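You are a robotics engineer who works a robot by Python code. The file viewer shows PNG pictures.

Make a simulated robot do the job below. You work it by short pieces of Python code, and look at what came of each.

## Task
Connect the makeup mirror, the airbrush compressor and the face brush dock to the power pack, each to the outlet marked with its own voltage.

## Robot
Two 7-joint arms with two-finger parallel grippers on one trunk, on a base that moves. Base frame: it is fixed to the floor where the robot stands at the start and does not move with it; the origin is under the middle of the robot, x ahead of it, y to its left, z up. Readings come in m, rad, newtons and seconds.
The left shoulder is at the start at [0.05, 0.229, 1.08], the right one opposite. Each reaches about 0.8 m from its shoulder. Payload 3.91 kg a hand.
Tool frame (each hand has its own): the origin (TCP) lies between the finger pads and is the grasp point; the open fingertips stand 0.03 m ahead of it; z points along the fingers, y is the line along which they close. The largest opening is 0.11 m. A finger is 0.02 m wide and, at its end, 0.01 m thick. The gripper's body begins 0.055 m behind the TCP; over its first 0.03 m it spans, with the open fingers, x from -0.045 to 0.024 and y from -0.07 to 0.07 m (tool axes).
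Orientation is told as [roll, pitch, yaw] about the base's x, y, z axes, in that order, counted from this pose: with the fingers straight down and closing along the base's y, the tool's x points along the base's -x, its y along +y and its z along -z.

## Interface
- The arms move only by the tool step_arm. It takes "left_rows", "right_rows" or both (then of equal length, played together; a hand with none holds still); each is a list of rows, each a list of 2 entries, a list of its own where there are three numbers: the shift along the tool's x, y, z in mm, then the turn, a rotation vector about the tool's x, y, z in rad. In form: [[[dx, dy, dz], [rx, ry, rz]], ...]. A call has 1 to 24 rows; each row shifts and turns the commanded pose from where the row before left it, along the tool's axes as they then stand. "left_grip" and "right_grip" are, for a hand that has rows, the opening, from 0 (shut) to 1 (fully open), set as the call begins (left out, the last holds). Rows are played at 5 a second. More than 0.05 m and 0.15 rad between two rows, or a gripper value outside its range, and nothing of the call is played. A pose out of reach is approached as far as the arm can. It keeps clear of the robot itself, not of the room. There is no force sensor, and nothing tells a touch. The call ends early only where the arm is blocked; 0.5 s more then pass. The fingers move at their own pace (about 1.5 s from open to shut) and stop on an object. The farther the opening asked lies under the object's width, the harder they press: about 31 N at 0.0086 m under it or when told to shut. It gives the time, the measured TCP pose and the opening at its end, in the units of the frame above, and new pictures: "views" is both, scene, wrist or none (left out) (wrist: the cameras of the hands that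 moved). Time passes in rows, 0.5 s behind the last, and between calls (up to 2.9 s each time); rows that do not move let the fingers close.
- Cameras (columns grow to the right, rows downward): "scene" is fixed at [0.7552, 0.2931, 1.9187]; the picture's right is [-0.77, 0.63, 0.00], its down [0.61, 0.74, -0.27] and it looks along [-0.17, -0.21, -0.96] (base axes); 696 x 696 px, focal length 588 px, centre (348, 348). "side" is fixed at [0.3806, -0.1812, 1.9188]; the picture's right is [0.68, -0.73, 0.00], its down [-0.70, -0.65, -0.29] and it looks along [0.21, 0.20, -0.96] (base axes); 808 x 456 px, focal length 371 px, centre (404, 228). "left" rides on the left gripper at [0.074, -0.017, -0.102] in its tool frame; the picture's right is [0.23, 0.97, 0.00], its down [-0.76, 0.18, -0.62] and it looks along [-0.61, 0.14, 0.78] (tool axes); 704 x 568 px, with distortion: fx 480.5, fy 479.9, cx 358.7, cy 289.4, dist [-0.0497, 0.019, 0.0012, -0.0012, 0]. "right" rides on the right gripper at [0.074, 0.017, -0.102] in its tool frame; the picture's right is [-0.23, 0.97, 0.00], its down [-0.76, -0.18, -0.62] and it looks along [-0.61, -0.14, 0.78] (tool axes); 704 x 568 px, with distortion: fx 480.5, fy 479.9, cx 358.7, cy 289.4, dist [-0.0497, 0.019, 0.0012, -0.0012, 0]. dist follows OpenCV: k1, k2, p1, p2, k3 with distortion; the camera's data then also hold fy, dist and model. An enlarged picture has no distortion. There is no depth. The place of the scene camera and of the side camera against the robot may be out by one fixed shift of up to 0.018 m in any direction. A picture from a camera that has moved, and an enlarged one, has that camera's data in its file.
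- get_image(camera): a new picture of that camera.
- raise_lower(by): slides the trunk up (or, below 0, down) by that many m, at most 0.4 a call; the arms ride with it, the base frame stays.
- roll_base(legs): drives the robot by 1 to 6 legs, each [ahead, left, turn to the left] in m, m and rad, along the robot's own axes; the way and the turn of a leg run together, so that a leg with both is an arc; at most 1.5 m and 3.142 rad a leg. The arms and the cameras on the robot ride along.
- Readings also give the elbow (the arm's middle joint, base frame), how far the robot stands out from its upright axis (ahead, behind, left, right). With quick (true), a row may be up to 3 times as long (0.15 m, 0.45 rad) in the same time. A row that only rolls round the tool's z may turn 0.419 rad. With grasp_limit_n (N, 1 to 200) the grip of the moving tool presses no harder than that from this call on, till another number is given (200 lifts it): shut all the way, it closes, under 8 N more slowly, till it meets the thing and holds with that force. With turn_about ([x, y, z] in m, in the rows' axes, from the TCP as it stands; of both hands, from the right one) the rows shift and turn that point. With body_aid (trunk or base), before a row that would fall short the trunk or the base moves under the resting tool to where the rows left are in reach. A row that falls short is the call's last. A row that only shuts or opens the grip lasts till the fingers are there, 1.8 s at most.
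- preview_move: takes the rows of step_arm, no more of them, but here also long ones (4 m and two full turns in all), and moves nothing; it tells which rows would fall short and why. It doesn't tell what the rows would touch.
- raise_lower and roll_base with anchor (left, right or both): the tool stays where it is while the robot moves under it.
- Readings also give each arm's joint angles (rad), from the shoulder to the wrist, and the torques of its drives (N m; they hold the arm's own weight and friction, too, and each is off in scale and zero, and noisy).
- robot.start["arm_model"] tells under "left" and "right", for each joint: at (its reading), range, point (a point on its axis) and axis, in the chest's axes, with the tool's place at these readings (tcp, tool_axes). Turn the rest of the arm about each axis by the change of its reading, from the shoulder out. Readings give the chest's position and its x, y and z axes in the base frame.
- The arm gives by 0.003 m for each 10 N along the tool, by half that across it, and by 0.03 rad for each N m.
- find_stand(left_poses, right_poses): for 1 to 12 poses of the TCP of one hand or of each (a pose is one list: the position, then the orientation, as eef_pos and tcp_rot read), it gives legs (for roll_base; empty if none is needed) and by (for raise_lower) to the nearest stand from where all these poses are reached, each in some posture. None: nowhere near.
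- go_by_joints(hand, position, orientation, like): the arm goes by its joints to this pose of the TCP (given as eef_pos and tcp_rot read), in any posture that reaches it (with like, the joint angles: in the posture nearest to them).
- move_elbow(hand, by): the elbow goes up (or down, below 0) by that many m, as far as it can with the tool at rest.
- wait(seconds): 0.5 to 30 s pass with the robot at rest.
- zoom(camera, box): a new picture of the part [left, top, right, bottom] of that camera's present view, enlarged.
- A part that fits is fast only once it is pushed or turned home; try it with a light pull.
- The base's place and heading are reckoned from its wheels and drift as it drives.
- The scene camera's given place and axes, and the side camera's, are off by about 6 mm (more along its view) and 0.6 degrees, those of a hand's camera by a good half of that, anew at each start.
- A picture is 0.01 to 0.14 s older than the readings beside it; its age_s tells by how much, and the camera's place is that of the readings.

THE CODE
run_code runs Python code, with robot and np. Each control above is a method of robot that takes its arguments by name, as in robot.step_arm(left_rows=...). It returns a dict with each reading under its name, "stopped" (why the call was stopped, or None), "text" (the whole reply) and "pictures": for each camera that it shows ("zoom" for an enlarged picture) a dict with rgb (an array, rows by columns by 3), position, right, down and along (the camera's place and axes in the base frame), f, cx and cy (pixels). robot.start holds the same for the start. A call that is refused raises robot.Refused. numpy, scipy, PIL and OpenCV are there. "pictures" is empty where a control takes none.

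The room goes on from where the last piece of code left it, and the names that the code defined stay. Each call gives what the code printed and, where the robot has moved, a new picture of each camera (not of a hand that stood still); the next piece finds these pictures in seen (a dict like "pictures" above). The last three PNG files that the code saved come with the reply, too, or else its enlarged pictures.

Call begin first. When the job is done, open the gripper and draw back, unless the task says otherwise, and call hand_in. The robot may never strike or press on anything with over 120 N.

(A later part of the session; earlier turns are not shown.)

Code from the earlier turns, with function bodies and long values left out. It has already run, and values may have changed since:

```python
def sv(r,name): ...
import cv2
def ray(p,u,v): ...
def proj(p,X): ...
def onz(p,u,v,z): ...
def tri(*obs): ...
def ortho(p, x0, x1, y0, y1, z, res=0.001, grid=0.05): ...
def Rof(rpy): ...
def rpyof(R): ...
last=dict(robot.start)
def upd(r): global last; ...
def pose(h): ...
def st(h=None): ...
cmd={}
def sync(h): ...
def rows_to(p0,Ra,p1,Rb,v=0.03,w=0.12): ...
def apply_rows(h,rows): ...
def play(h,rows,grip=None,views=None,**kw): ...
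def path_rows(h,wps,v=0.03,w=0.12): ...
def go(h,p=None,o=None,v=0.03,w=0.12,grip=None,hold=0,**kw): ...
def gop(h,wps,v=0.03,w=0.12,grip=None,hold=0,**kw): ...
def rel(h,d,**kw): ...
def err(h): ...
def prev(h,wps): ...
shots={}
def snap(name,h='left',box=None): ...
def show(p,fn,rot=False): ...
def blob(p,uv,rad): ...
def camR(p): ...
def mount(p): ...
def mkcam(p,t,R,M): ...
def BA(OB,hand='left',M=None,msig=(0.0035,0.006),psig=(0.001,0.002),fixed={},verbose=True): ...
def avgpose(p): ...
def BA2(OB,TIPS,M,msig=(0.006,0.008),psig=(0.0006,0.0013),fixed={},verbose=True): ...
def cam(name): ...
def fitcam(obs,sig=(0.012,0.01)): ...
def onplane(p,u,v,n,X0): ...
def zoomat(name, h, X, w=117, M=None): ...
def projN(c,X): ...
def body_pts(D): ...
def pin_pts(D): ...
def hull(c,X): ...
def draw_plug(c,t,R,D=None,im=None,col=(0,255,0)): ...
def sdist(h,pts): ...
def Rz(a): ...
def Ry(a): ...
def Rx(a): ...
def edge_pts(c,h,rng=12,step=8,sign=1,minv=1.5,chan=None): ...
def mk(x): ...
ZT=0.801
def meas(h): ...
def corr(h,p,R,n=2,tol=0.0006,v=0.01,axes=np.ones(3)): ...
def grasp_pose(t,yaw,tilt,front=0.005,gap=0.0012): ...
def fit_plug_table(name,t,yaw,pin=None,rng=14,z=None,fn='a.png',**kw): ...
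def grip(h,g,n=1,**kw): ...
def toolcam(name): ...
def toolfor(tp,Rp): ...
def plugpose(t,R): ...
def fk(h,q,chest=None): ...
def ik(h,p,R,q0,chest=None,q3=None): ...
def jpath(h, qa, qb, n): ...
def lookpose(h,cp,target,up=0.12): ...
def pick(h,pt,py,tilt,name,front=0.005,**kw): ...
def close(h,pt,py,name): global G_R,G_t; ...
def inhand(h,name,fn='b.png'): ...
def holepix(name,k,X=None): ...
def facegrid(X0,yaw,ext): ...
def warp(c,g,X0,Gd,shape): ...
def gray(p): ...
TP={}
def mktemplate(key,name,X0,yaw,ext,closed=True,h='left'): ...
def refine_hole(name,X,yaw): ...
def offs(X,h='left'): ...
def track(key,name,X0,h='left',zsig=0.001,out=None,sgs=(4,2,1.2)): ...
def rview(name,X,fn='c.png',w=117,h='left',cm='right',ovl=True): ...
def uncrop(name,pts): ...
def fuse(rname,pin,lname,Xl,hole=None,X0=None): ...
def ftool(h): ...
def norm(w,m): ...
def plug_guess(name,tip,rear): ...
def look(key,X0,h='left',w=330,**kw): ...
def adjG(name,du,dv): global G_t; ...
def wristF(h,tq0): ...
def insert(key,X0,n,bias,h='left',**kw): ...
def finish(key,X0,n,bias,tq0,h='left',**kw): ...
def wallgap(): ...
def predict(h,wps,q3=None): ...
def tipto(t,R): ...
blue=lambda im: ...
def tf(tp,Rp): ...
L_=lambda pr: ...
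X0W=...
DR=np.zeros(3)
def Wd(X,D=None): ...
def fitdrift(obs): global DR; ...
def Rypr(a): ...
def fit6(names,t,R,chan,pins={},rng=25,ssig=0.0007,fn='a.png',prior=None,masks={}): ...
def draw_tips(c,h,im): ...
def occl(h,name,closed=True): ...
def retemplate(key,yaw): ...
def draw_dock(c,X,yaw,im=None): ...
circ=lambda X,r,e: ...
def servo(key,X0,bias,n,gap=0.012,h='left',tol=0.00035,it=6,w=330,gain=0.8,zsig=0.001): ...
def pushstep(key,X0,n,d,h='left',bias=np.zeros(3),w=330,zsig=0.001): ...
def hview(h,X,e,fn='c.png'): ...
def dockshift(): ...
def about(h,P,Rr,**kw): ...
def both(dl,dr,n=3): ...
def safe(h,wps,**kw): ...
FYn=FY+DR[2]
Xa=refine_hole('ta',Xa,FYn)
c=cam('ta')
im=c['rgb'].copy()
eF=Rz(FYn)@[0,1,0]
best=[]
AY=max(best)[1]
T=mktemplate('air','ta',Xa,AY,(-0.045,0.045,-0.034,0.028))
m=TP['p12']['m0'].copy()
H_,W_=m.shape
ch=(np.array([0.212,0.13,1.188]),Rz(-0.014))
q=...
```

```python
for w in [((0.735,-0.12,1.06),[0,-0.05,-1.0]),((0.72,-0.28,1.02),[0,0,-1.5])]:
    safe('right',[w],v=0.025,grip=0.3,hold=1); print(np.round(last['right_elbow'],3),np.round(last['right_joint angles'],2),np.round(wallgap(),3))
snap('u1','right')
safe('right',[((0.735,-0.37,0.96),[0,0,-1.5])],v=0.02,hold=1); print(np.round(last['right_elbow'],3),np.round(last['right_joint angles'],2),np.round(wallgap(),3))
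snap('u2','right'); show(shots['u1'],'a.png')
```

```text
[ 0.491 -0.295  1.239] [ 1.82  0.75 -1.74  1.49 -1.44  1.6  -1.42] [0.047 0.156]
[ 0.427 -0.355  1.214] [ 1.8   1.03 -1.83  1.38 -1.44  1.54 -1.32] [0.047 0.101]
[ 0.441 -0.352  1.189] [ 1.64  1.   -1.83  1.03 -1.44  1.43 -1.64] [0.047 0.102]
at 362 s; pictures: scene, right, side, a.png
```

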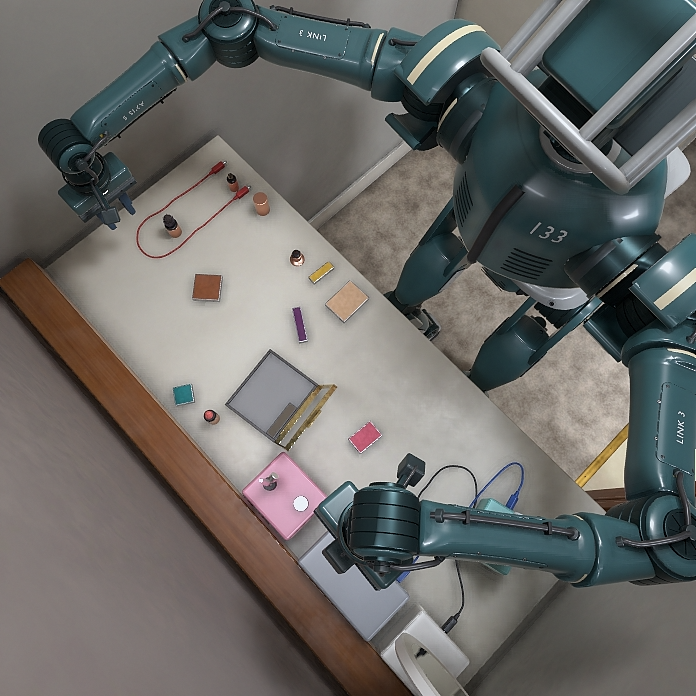

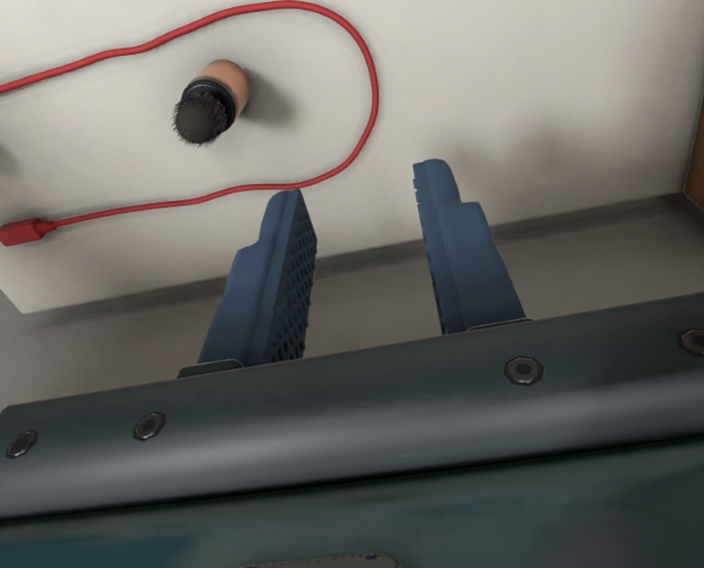

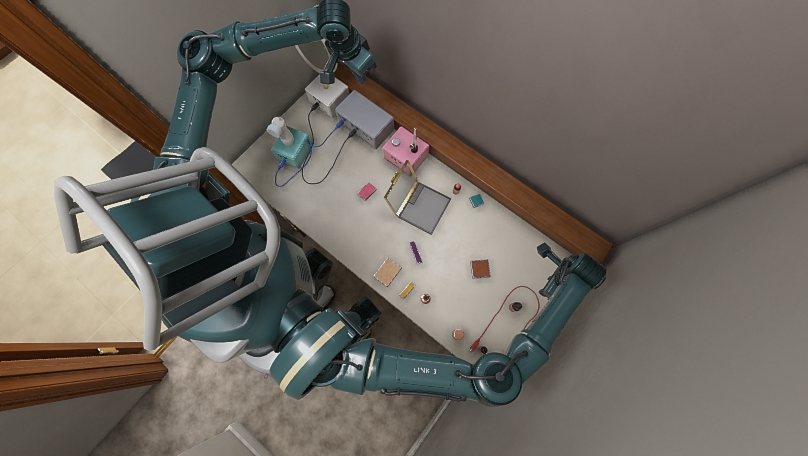

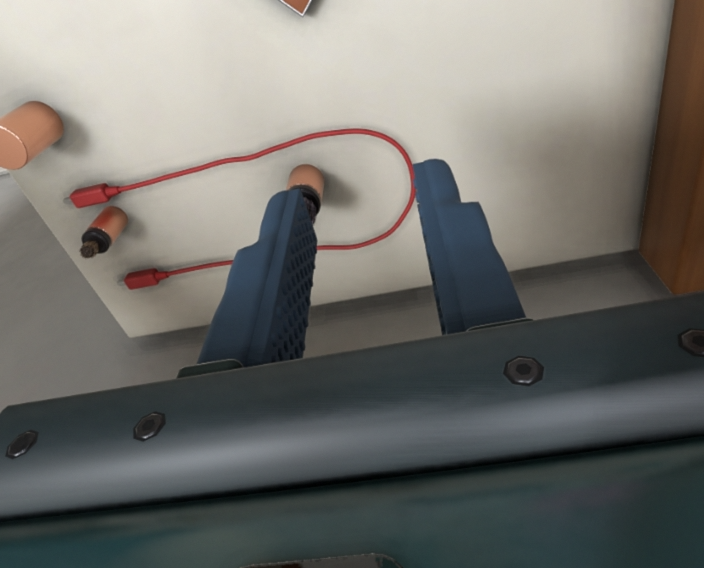

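```python
c1,c2=cam('u1'),cam('u2')
print('relief',tri((c1,168,274),(c2,55,224)))
print('kink',tri((c1,250,157),(c2,143,48)))
print('corner',tri((c1,129,337),(c2,22,313)))
for uv in [(376,90),(374,110),(372,70),(366,135),(360,40),(330,12),(340,168),(285,5)]: print(uv,onz(c2,*uv,ZT+0.002))
b0=onz(c2,224,82,ZT);print('brush base',b0)
for z in (0.85,0.86,0.87,0.88): print(z,onz(c2,197,125,z))
b1=onz(c1,113,220,ZT);print('small base',b1)
for z in (0.84,0.85,0.86,0.87): print(z,onz(c1,88,250,z))
print('R1',onz(c1,67,201,ZT+.006),onz(c1,120,189,ZT+.006),'R2',onz(c1,120,283,ZT+.006))
print('cyl',onz(c1,43,122,ZT));
for z in (0.84,0.85,0.86,0.87): print(z,onz(c1,5,148,z))
print('wall',onz(c2,352,255,ZT),onz(c2,100,300,ZT))
show(np.hstack([ortho(c1,0.44,0.8,-0.52,-0.24,ZT+0.002,res=0.0005),ortho(c2,0.44,0.8,-0.52,-0.24,ZT+0.002,res=0.0005)]),'a.png')
```

```text
relief (array([ 0.5314, -0.4194,  0.806 ]), [0.001, 0.001])
kink (array([ 0.6289, -0.3337,  0.802 ]), [0.0006, 0.0006])
corner (array([ 0.4594, -0.4885,  0.8002]), [0.0007, 0.0007])
(376, 90) [ 0.7413 -0.3727  0.803 ]
(374, 110) [ 0.7388 -0.3829  0.803 ]
(372, 70) [ 0.7407 -0.3626  0.803 ]
(366, 135) [ 0.7325 -0.3957  0.803 ]
(360, 40) [ 0.737  -0.3478  0.803 ]
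(330, 12) [ 0.7249 -0.3333  0.803 ]
(340, 168) [ 0.7148 -0.4126  0.803 ]
(285, 5) [ 0.7046 -0.3269  0.803 ]
brush base [ 0.6639 -0.3564  0.801 ]
0.85 [ 0.6615 -0.3612  0.85  ]
0.86 [ 0.6655 -0.3582  0.86  ]
0.87 [ 0.6695 -0.3552  0.87  ]
0.88 [ 0.6735 -0.3523  0.88  ]
small base [ 0.5058 -0.3664  0.801 ]
0.84 [ 0.5026 -0.3678  0.84  ]
0.85 [ 0.5106 -0.3623  0.85  ]
0.86 [ 0.5186 -0.3568  0.86  ]
0.87 [ 0.5265 -0.3512  0.87  ]
R1 [ 0.4831 -0.3422  0.807 ] [ 0.5277 -0.3398  0.807 ] R2 [ 0.4864 -0.4221  0.807 ]
cyl [ 0.4944 -0.2854  0.801 ]
0.84 [ 0.4895 -0.2872  0.84  ]
0.85 [ 0.4979 -0.2845  0.85  ]
0.86 [ 0.5063 -0.2818  0.86  ]
0.87 [ 0.5148 -0.2791  0.87  ]
wall [ 0.711  -0.4749  0.801 ] [ 0.5258 -0.4847  0.801 ]
at 362 s; pictures: a.png
```

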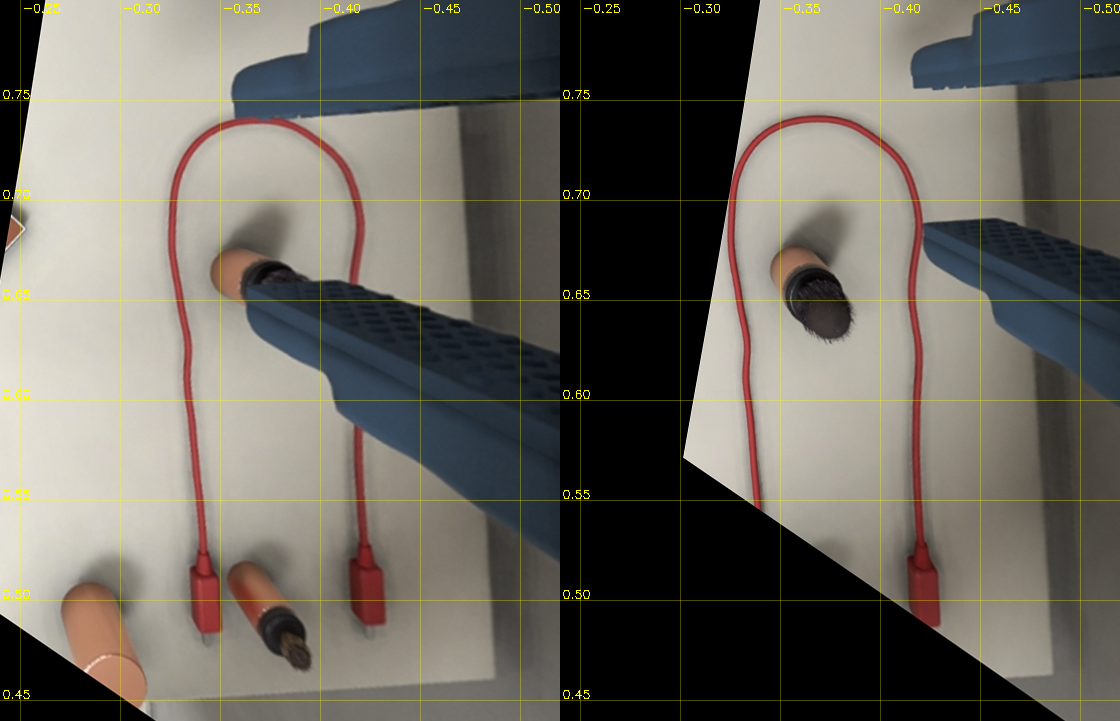

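```python
Ru=Rof([0,0,-np.pi/2]);pu=np.array([0.7405,-0.371,0.831])
safe('right',[(pu+[0,0,0.06],Ru),(pu+[0,0,0.008],Ru)],v=0.012,grip=0.2,hold=1)
corr('right',pu+[0,0,0.008],Ru,n=1); st()
zoomat('u3','right',pu-[0,0,0.028],w=220); c=cam('u3');im=c['rgb'].copy()
u,v=proj(c,[0.7405,-0.371,0.803]);cv2.drawMarker(im,(int(u),int(v)),(255,255,0),cv2.MARKER_CROSS,15,1);show(im,'a.png')
```

```text
corr [ 1.2479 -0.7445  0.4793] [ 1.9187 -5.5381 -0.161 ]
 final [ 0.6274  0.1952 -0.6094] [0.0412 6.1196 0.1499]
left [0.7695, 0.322, 1.1494] [0.002, -0.201, 0.002] op 0.0002 elb [0.5182, 0.5233, 1.2589] q [1.866, 0.618, -1.532, 1.4, 1.627, -1.679, 0.801]
right [0.7399, -0.3711, 0.8388] [0.007, 0.0, -1.57] op 0.0222 elb [0.4616, -0.3276, 1.1322] q [1.375, 0.892, -1.81, 0.84, -1.395, 1.19, -1.653]
base [0.2094, 0.1337, -0.013] chest [0.2126, 0.1331, 1.1814] out [0.591, 0.295, 0.456, 0.542] t 364.9
at 365 s; pictures: scene, right, side, a.png
```

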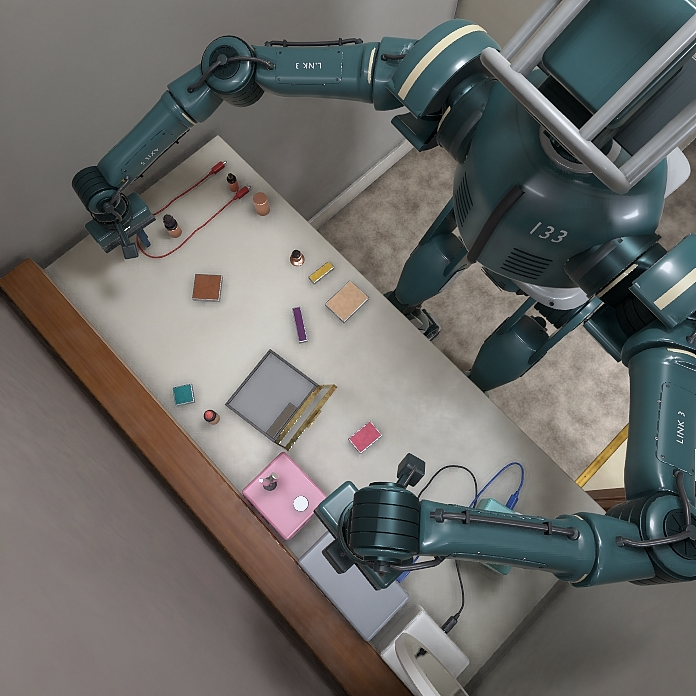

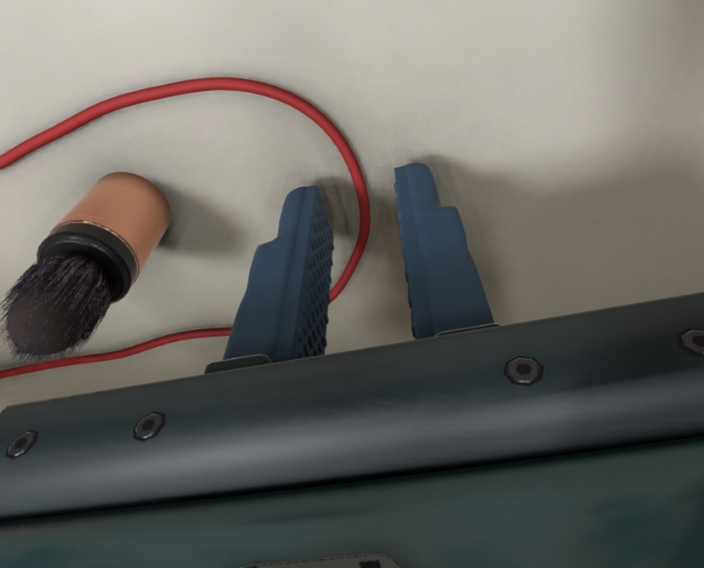

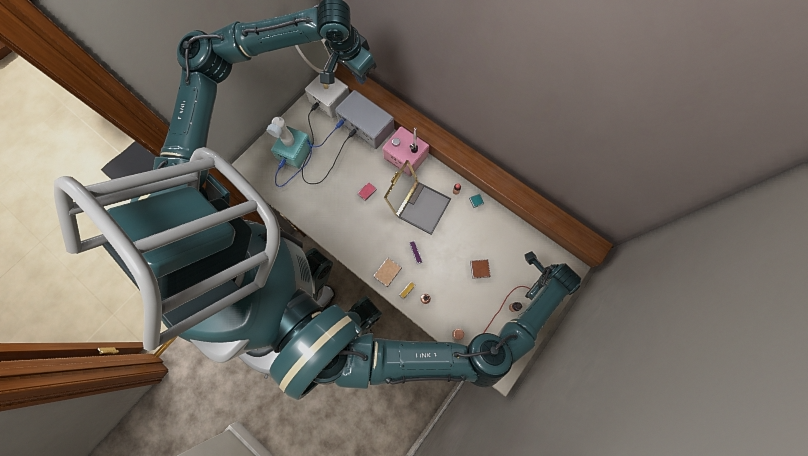

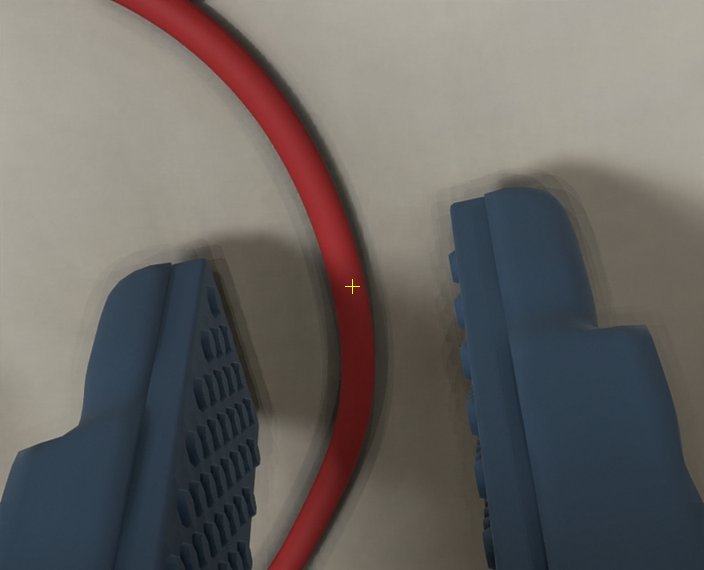

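```python
for d in (0.004,0.002,0.0012,0.001):
    rel('right',[0,0,-d],v=0.002,hold=2)
    print('cmd z %.4f meas %s'%(cmd['right'][0][2],meas('right')[0]),last['right_joint torques'])
zoomat('u3','right',pu-[0,0,0.028],w=220); show(shots['u3'],'a.png')
```

```text
cmd z 0.8355 meas [ 0.7414 -0.3716  0.8355] [12.53, 2.89, 3.63, -0.61, -0.03, 0.06, 0.01]
cmd z 0.8335 meas [ 0.7413 -0.3711  0.8353] [12.1, 2.05, 4.02, -0.93, 0.0, -0.04, -0.03]
cmd z 0.8323 meas [ 0.7398 -0.3726  0.8331] [12.49, 2.86, 3.89, -0.71, -0.02, 0.02, 0.03]
cmd z 0.8313 meas [ 0.7414 -0.3719  0.8313] [12.44, 2.44, 3.74, -0.85, -0.02, -0.01, 0.01]
at 368 s; pictures: scene, right, side, a.png
```

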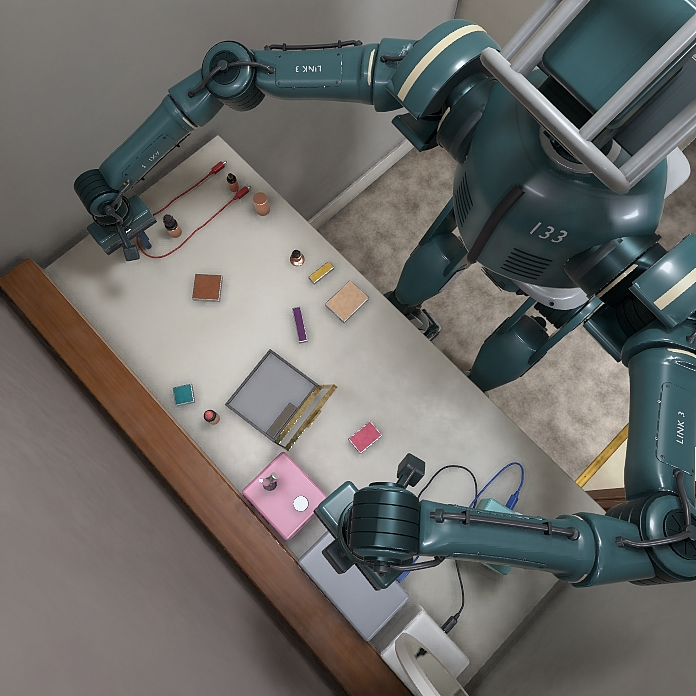

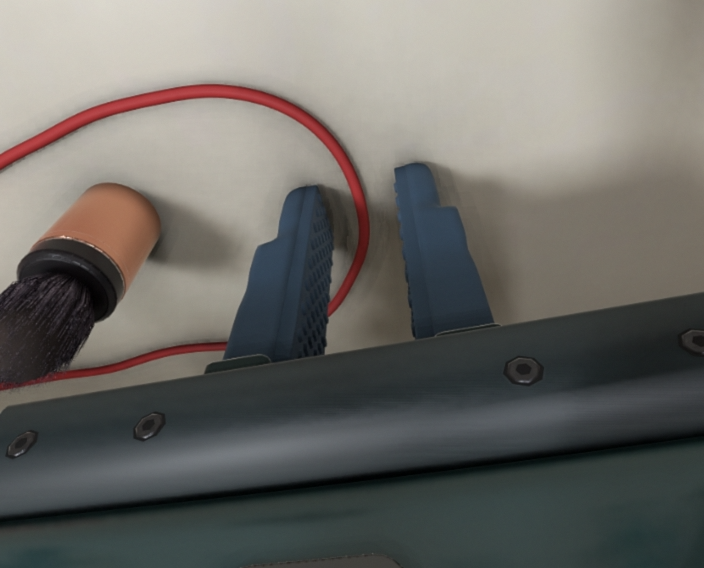

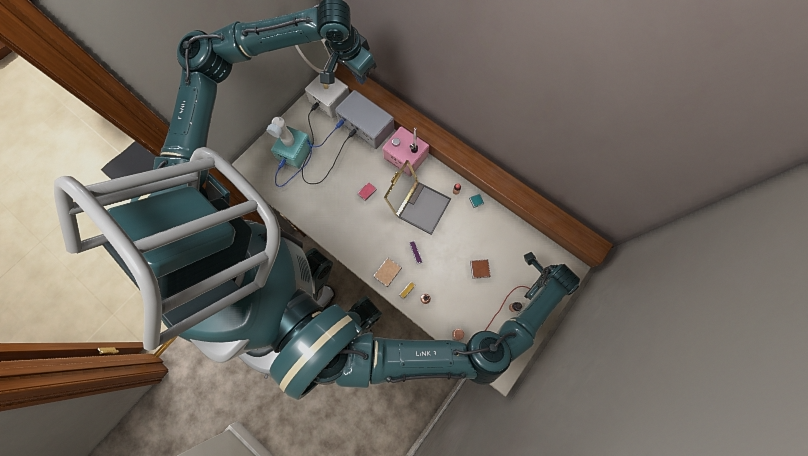

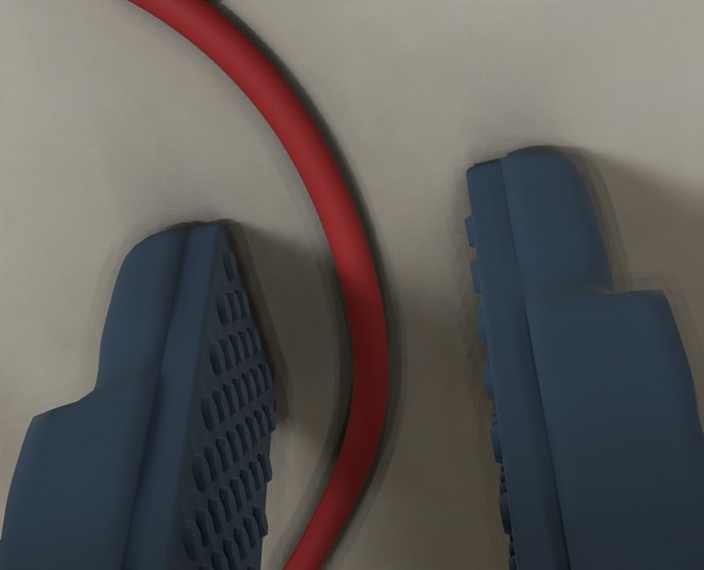

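```python
for d in (0.0008,0.0008,0.0008):
    rel('right',[0,0,-d],v=0.002,hold=2)
    tq=last['right_joint torques'];print('cmd z %.4f meas %s'%(cmd['right'][0][2],meas('right')[0]),tq)
    if tq[0]<11.3: break
zoomat('u3','right',pu-[0,0,0.028],w=220); show(shots['u3'],'a.png')
```

```text
cmd z 0.8305 meas [ 0.7416 -0.3724  0.8306] [12.2, 1.86, 3.74, -0.74, 0.06, 0.07, 0.01]
cmd z 0.8297 meas [ 0.7415 -0.3724  0.8306] [11.22, 1.63, 3.53, -0.67, 0.12, 0.05, -0.01]
at 369 s; pictures: scene, side, a.png
```

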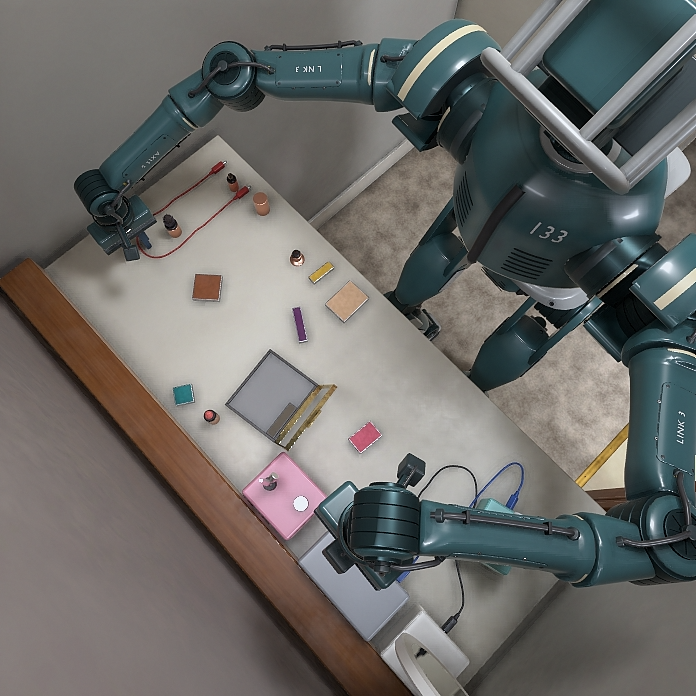

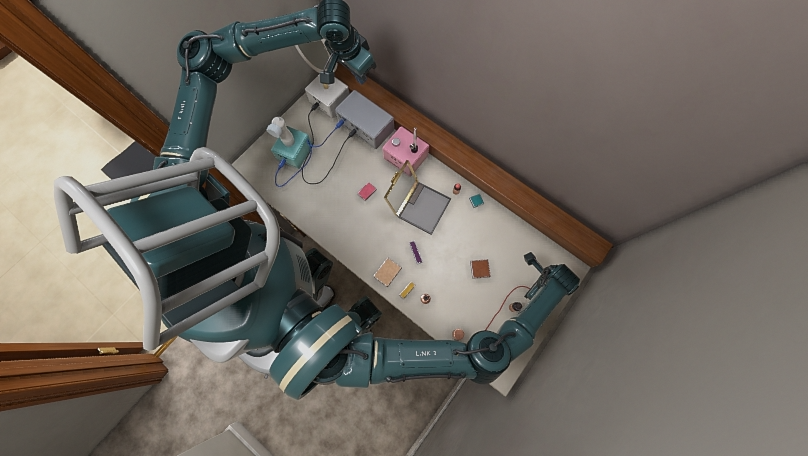

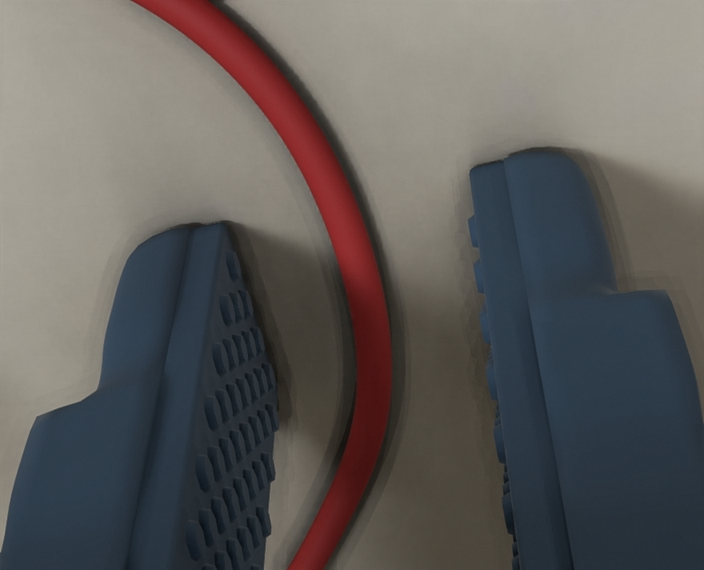

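```python
rel('right',[0,0,0.0005],v=0.002)
grip('right',0.0,n=3);print(last['right_opening'],last['right_joint torques'])
rel('right',[-0.002,0,0.02],v=0.005,hold=2);print(last['right_opening'])
snap('u4','right',[240,100,460,277]); show(shots['u4'],'a.png')
```

```text
0.0021 [12.42, 2.58, 3.86, -0.9, -0.02, 0.0, 0.0]
0.0021
at 372 s; pictures: scene, right, side, a.png
```

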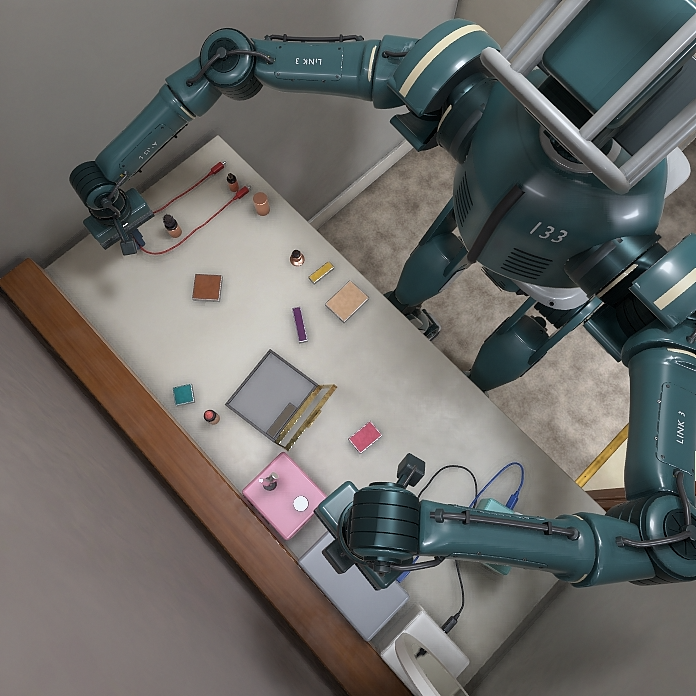

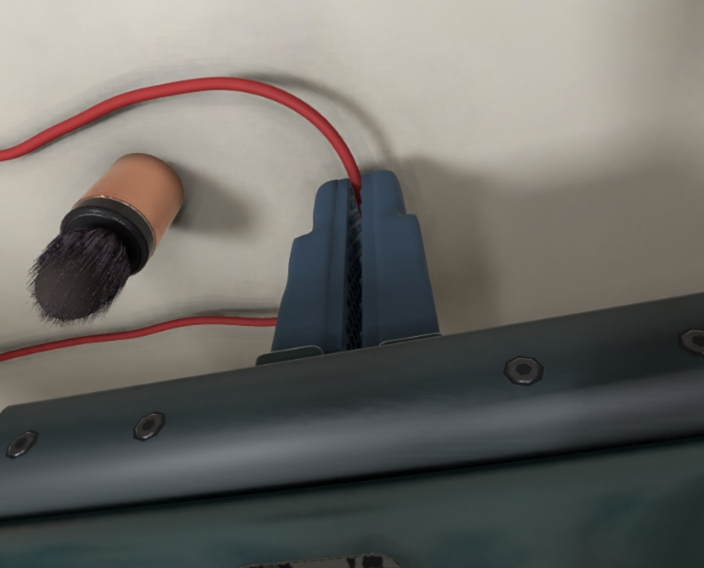

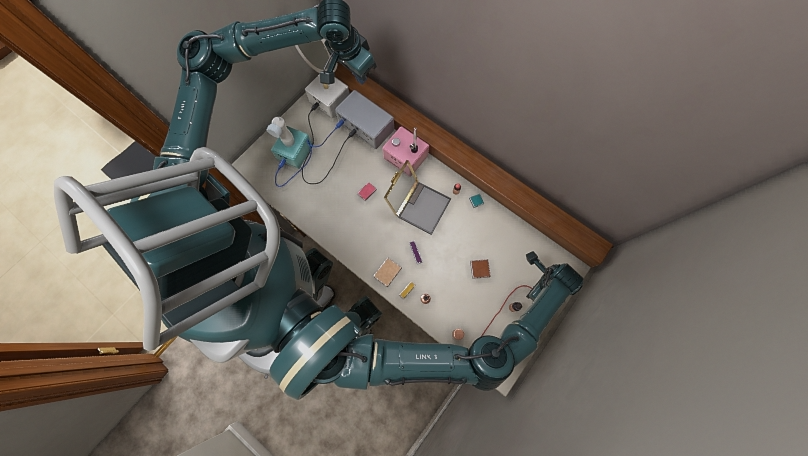

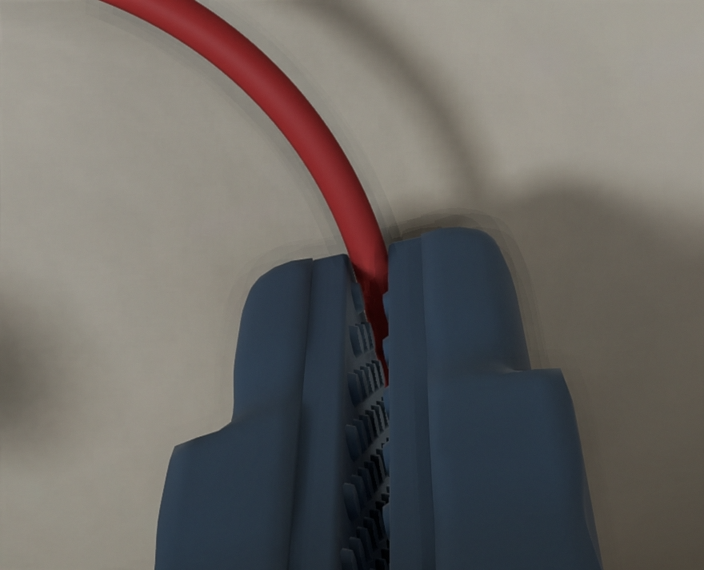

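```python
for p in [(0.732,-0.368,0.90),(0.712,-0.364,0.96)]:
    safe('right',[(p,Ru)],v=0.008,hold=1);print(last['right_opening'],np.round(last['right_elbow'],3),np.round(wallgap(),3))
snap('u4','right',[240,100,460,277]); show(shots['u4'],'a.png')
snap('sc2','scene',[90,110,290,310]);show(shots['sc2'],'b.png')
```

```text
0.0021 [ 0.438 -0.347  1.172] [0.047 0.104]
0.0021 [ 0.409 -0.368  1.19 ] [0.047 0.091]
at 376 s; pictures: scene, right, side, a.png, b.png
```

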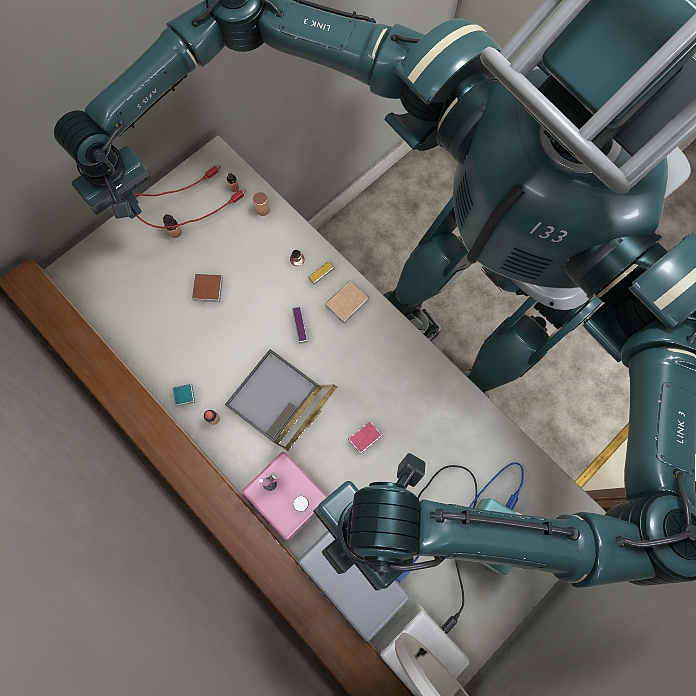

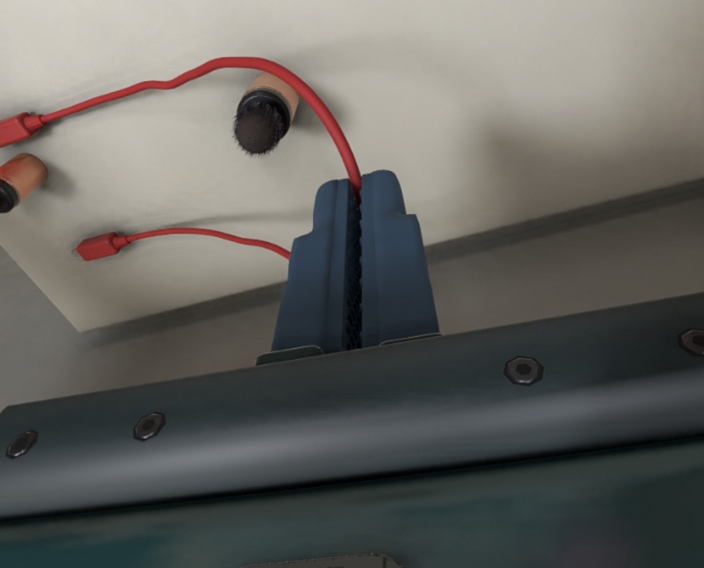

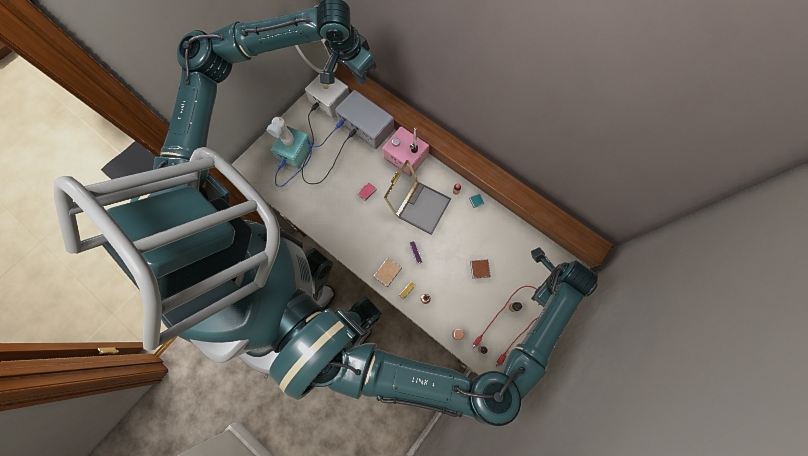

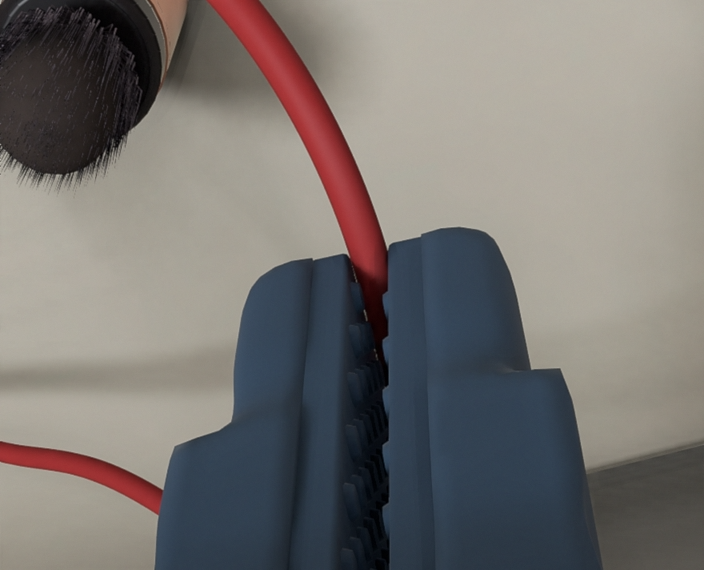

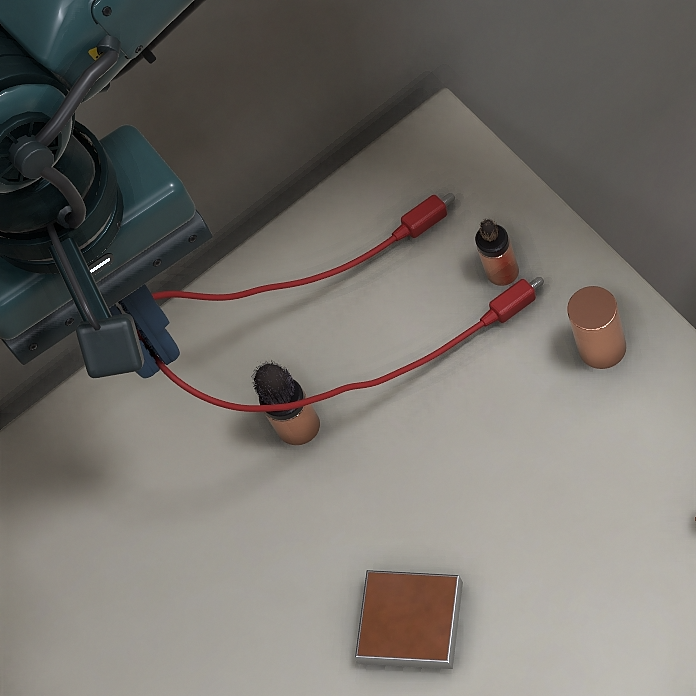

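```python
for p in [(0.69,-0.362,1.02),(0.655,-0.362,1.065)]:
    safe('right',[(p,Ru)],v=0.008,hold=1);print(last['right_opening'],np.round(last['right_elbow'],3),np.round(wallgap(),3))
snap('sc2','scene',[90,110,290,310]);show(shots['sc2'],'a.png')
for p in [(0.625,-0.362,1.095),(0.612,-0.362,1.12)]:
    safe('right',[(p,Ru)],v=0.006,hold=1);print(last['right_opening'],np.round(last['right_elbow'],3),np.round(last['right_joint angles'],2),np.round(wallgap(),3))
snap('sc2','scene',[70,70,290,290]);show(shots['sc2'],'b.png')
```

```text
0.0025 [ 0.387 -0.379  1.21 ] [0.046 0.081]
0.0025 [ 0.357 -0.391  1.208] [0.048 0.073]
0.0025 [ 0.338 -0.398  1.208] [ 1.98  1.35 -1.72  1.55 -1.49  1.83 -1.38] [0.048 0.068]
0.0025 [ 0.33  -0.395  1.211] [ 2.03  1.37 -1.68  1.57 -1.48  1.91 -1.38] [0.048 0.067]
at 385 s; pictures: scene, right, side, a.png, b.png
```

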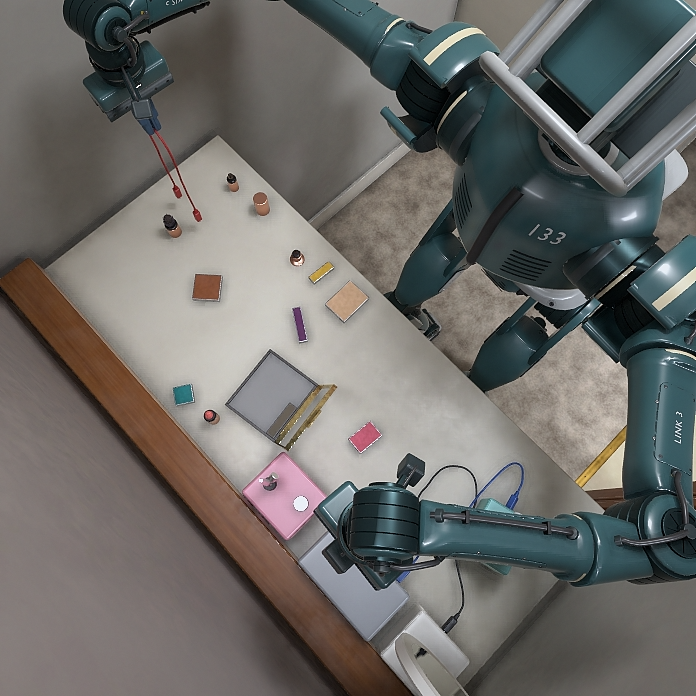

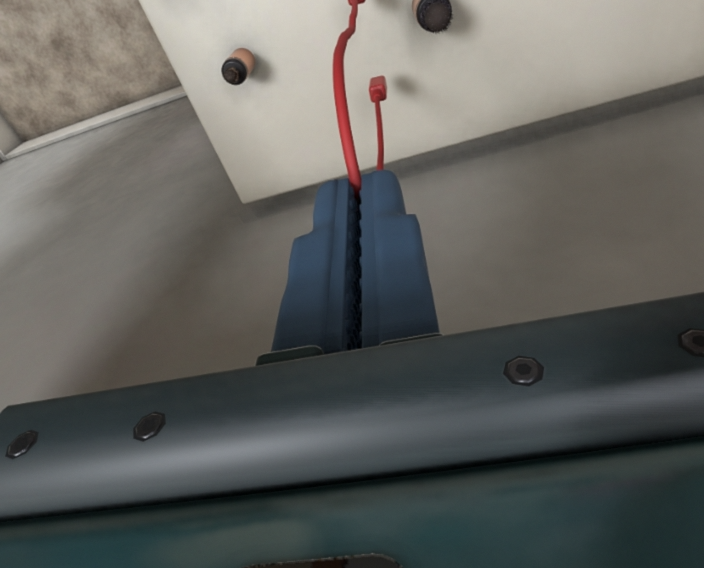

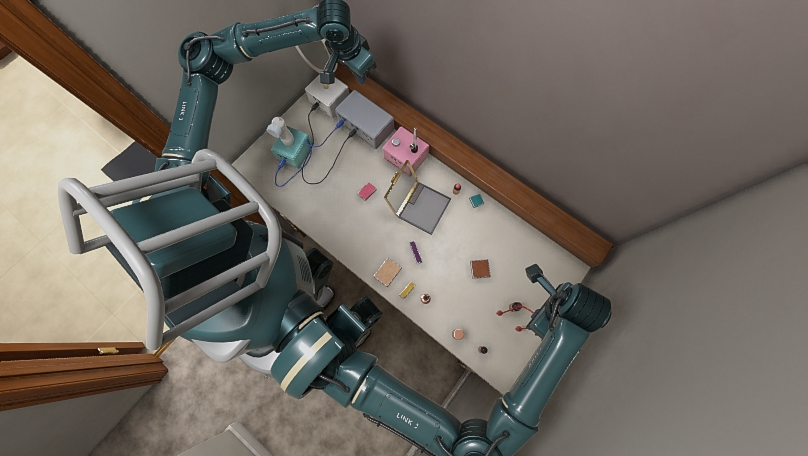

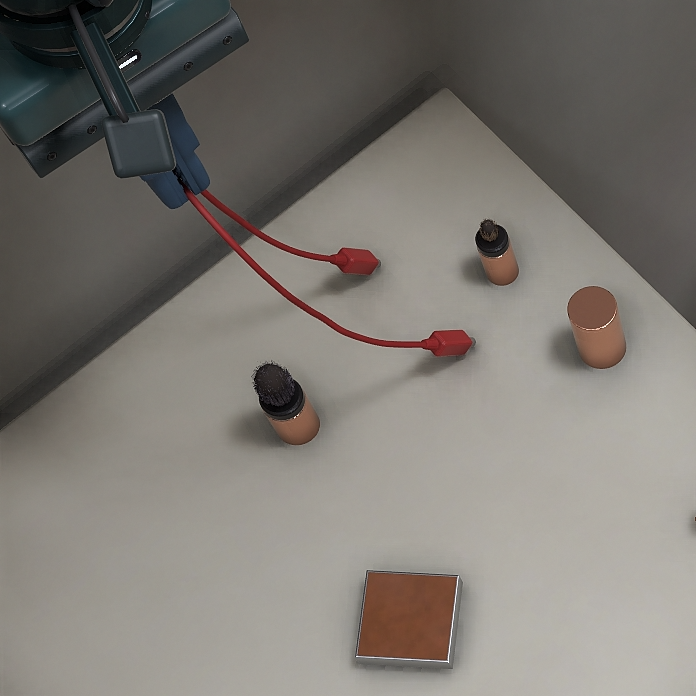

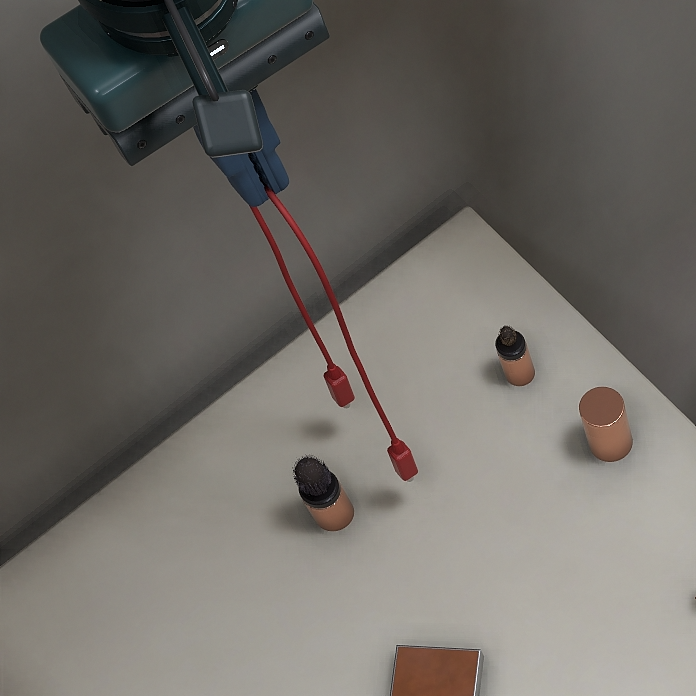

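```python
snap('u4','right',[240,100,460,277]); show(shots['u4'],'a.png')
upd(robot.raise_lower(by=0.08));sync('left');sync('right');st();print(last['right_opening'])
for p in [(0.595,-0.25,1.195),(0.57,-0.10,1.19),(0.53,0.02,1.17)]:
    safe('right',[(p,Ru)],v=0.012);print(last['right_opening'],np.round(last['right_elbow'],3),np.round(last['right_joint angles'],2),np.round(wallgap(),3))
snap('u4','right',[240,100,460,277]); show(shots['u4'],'b.png')
```

```text
left [0.7706, 0.3223, 1.2272] [0.002, -0.201, 0.002] op 0.0002 elb [0.5196, 0.5213, 1.335] q [1.866, 0.618, -1.532, 1.4, 1.628, -1.679, 0.799]
right [0.611, -0.3632, 1.1994] [-0.006, 0.0, -1.573] op 0.0025 elb [0.3297, -0.3985, 1.2939] q [2.021, 1.374, -1.688, 1.573, -1.482, 1.901, -1.374]
base [0.2095, 0.1337, -0.013] chest [0.2121, 0.1336, 1.2603] out [0.587, 0.295, 0.456, 0.582] t 386.7
0.0025
0.0024 [ 0.343 -0.394  1.296] [ 1.98  1.32 -1.63  1.89 -1.36  1.86 -0.98] [0.047 0.063]
0.0024 [ 0.417 -0.355  1.332] [ 2.01  1.03 -1.64  2.12 -1.22  1.71 -0.48] [0.048 0.103]
0.0024 [ 0.49  -0.279  1.361] [ 1.98  0.68 -1.63  2.21 -1.2   1.54 -0.06] [0.047 0.182]
at 397 s; pictures: scene, right, left, side, a.png, b.png
```

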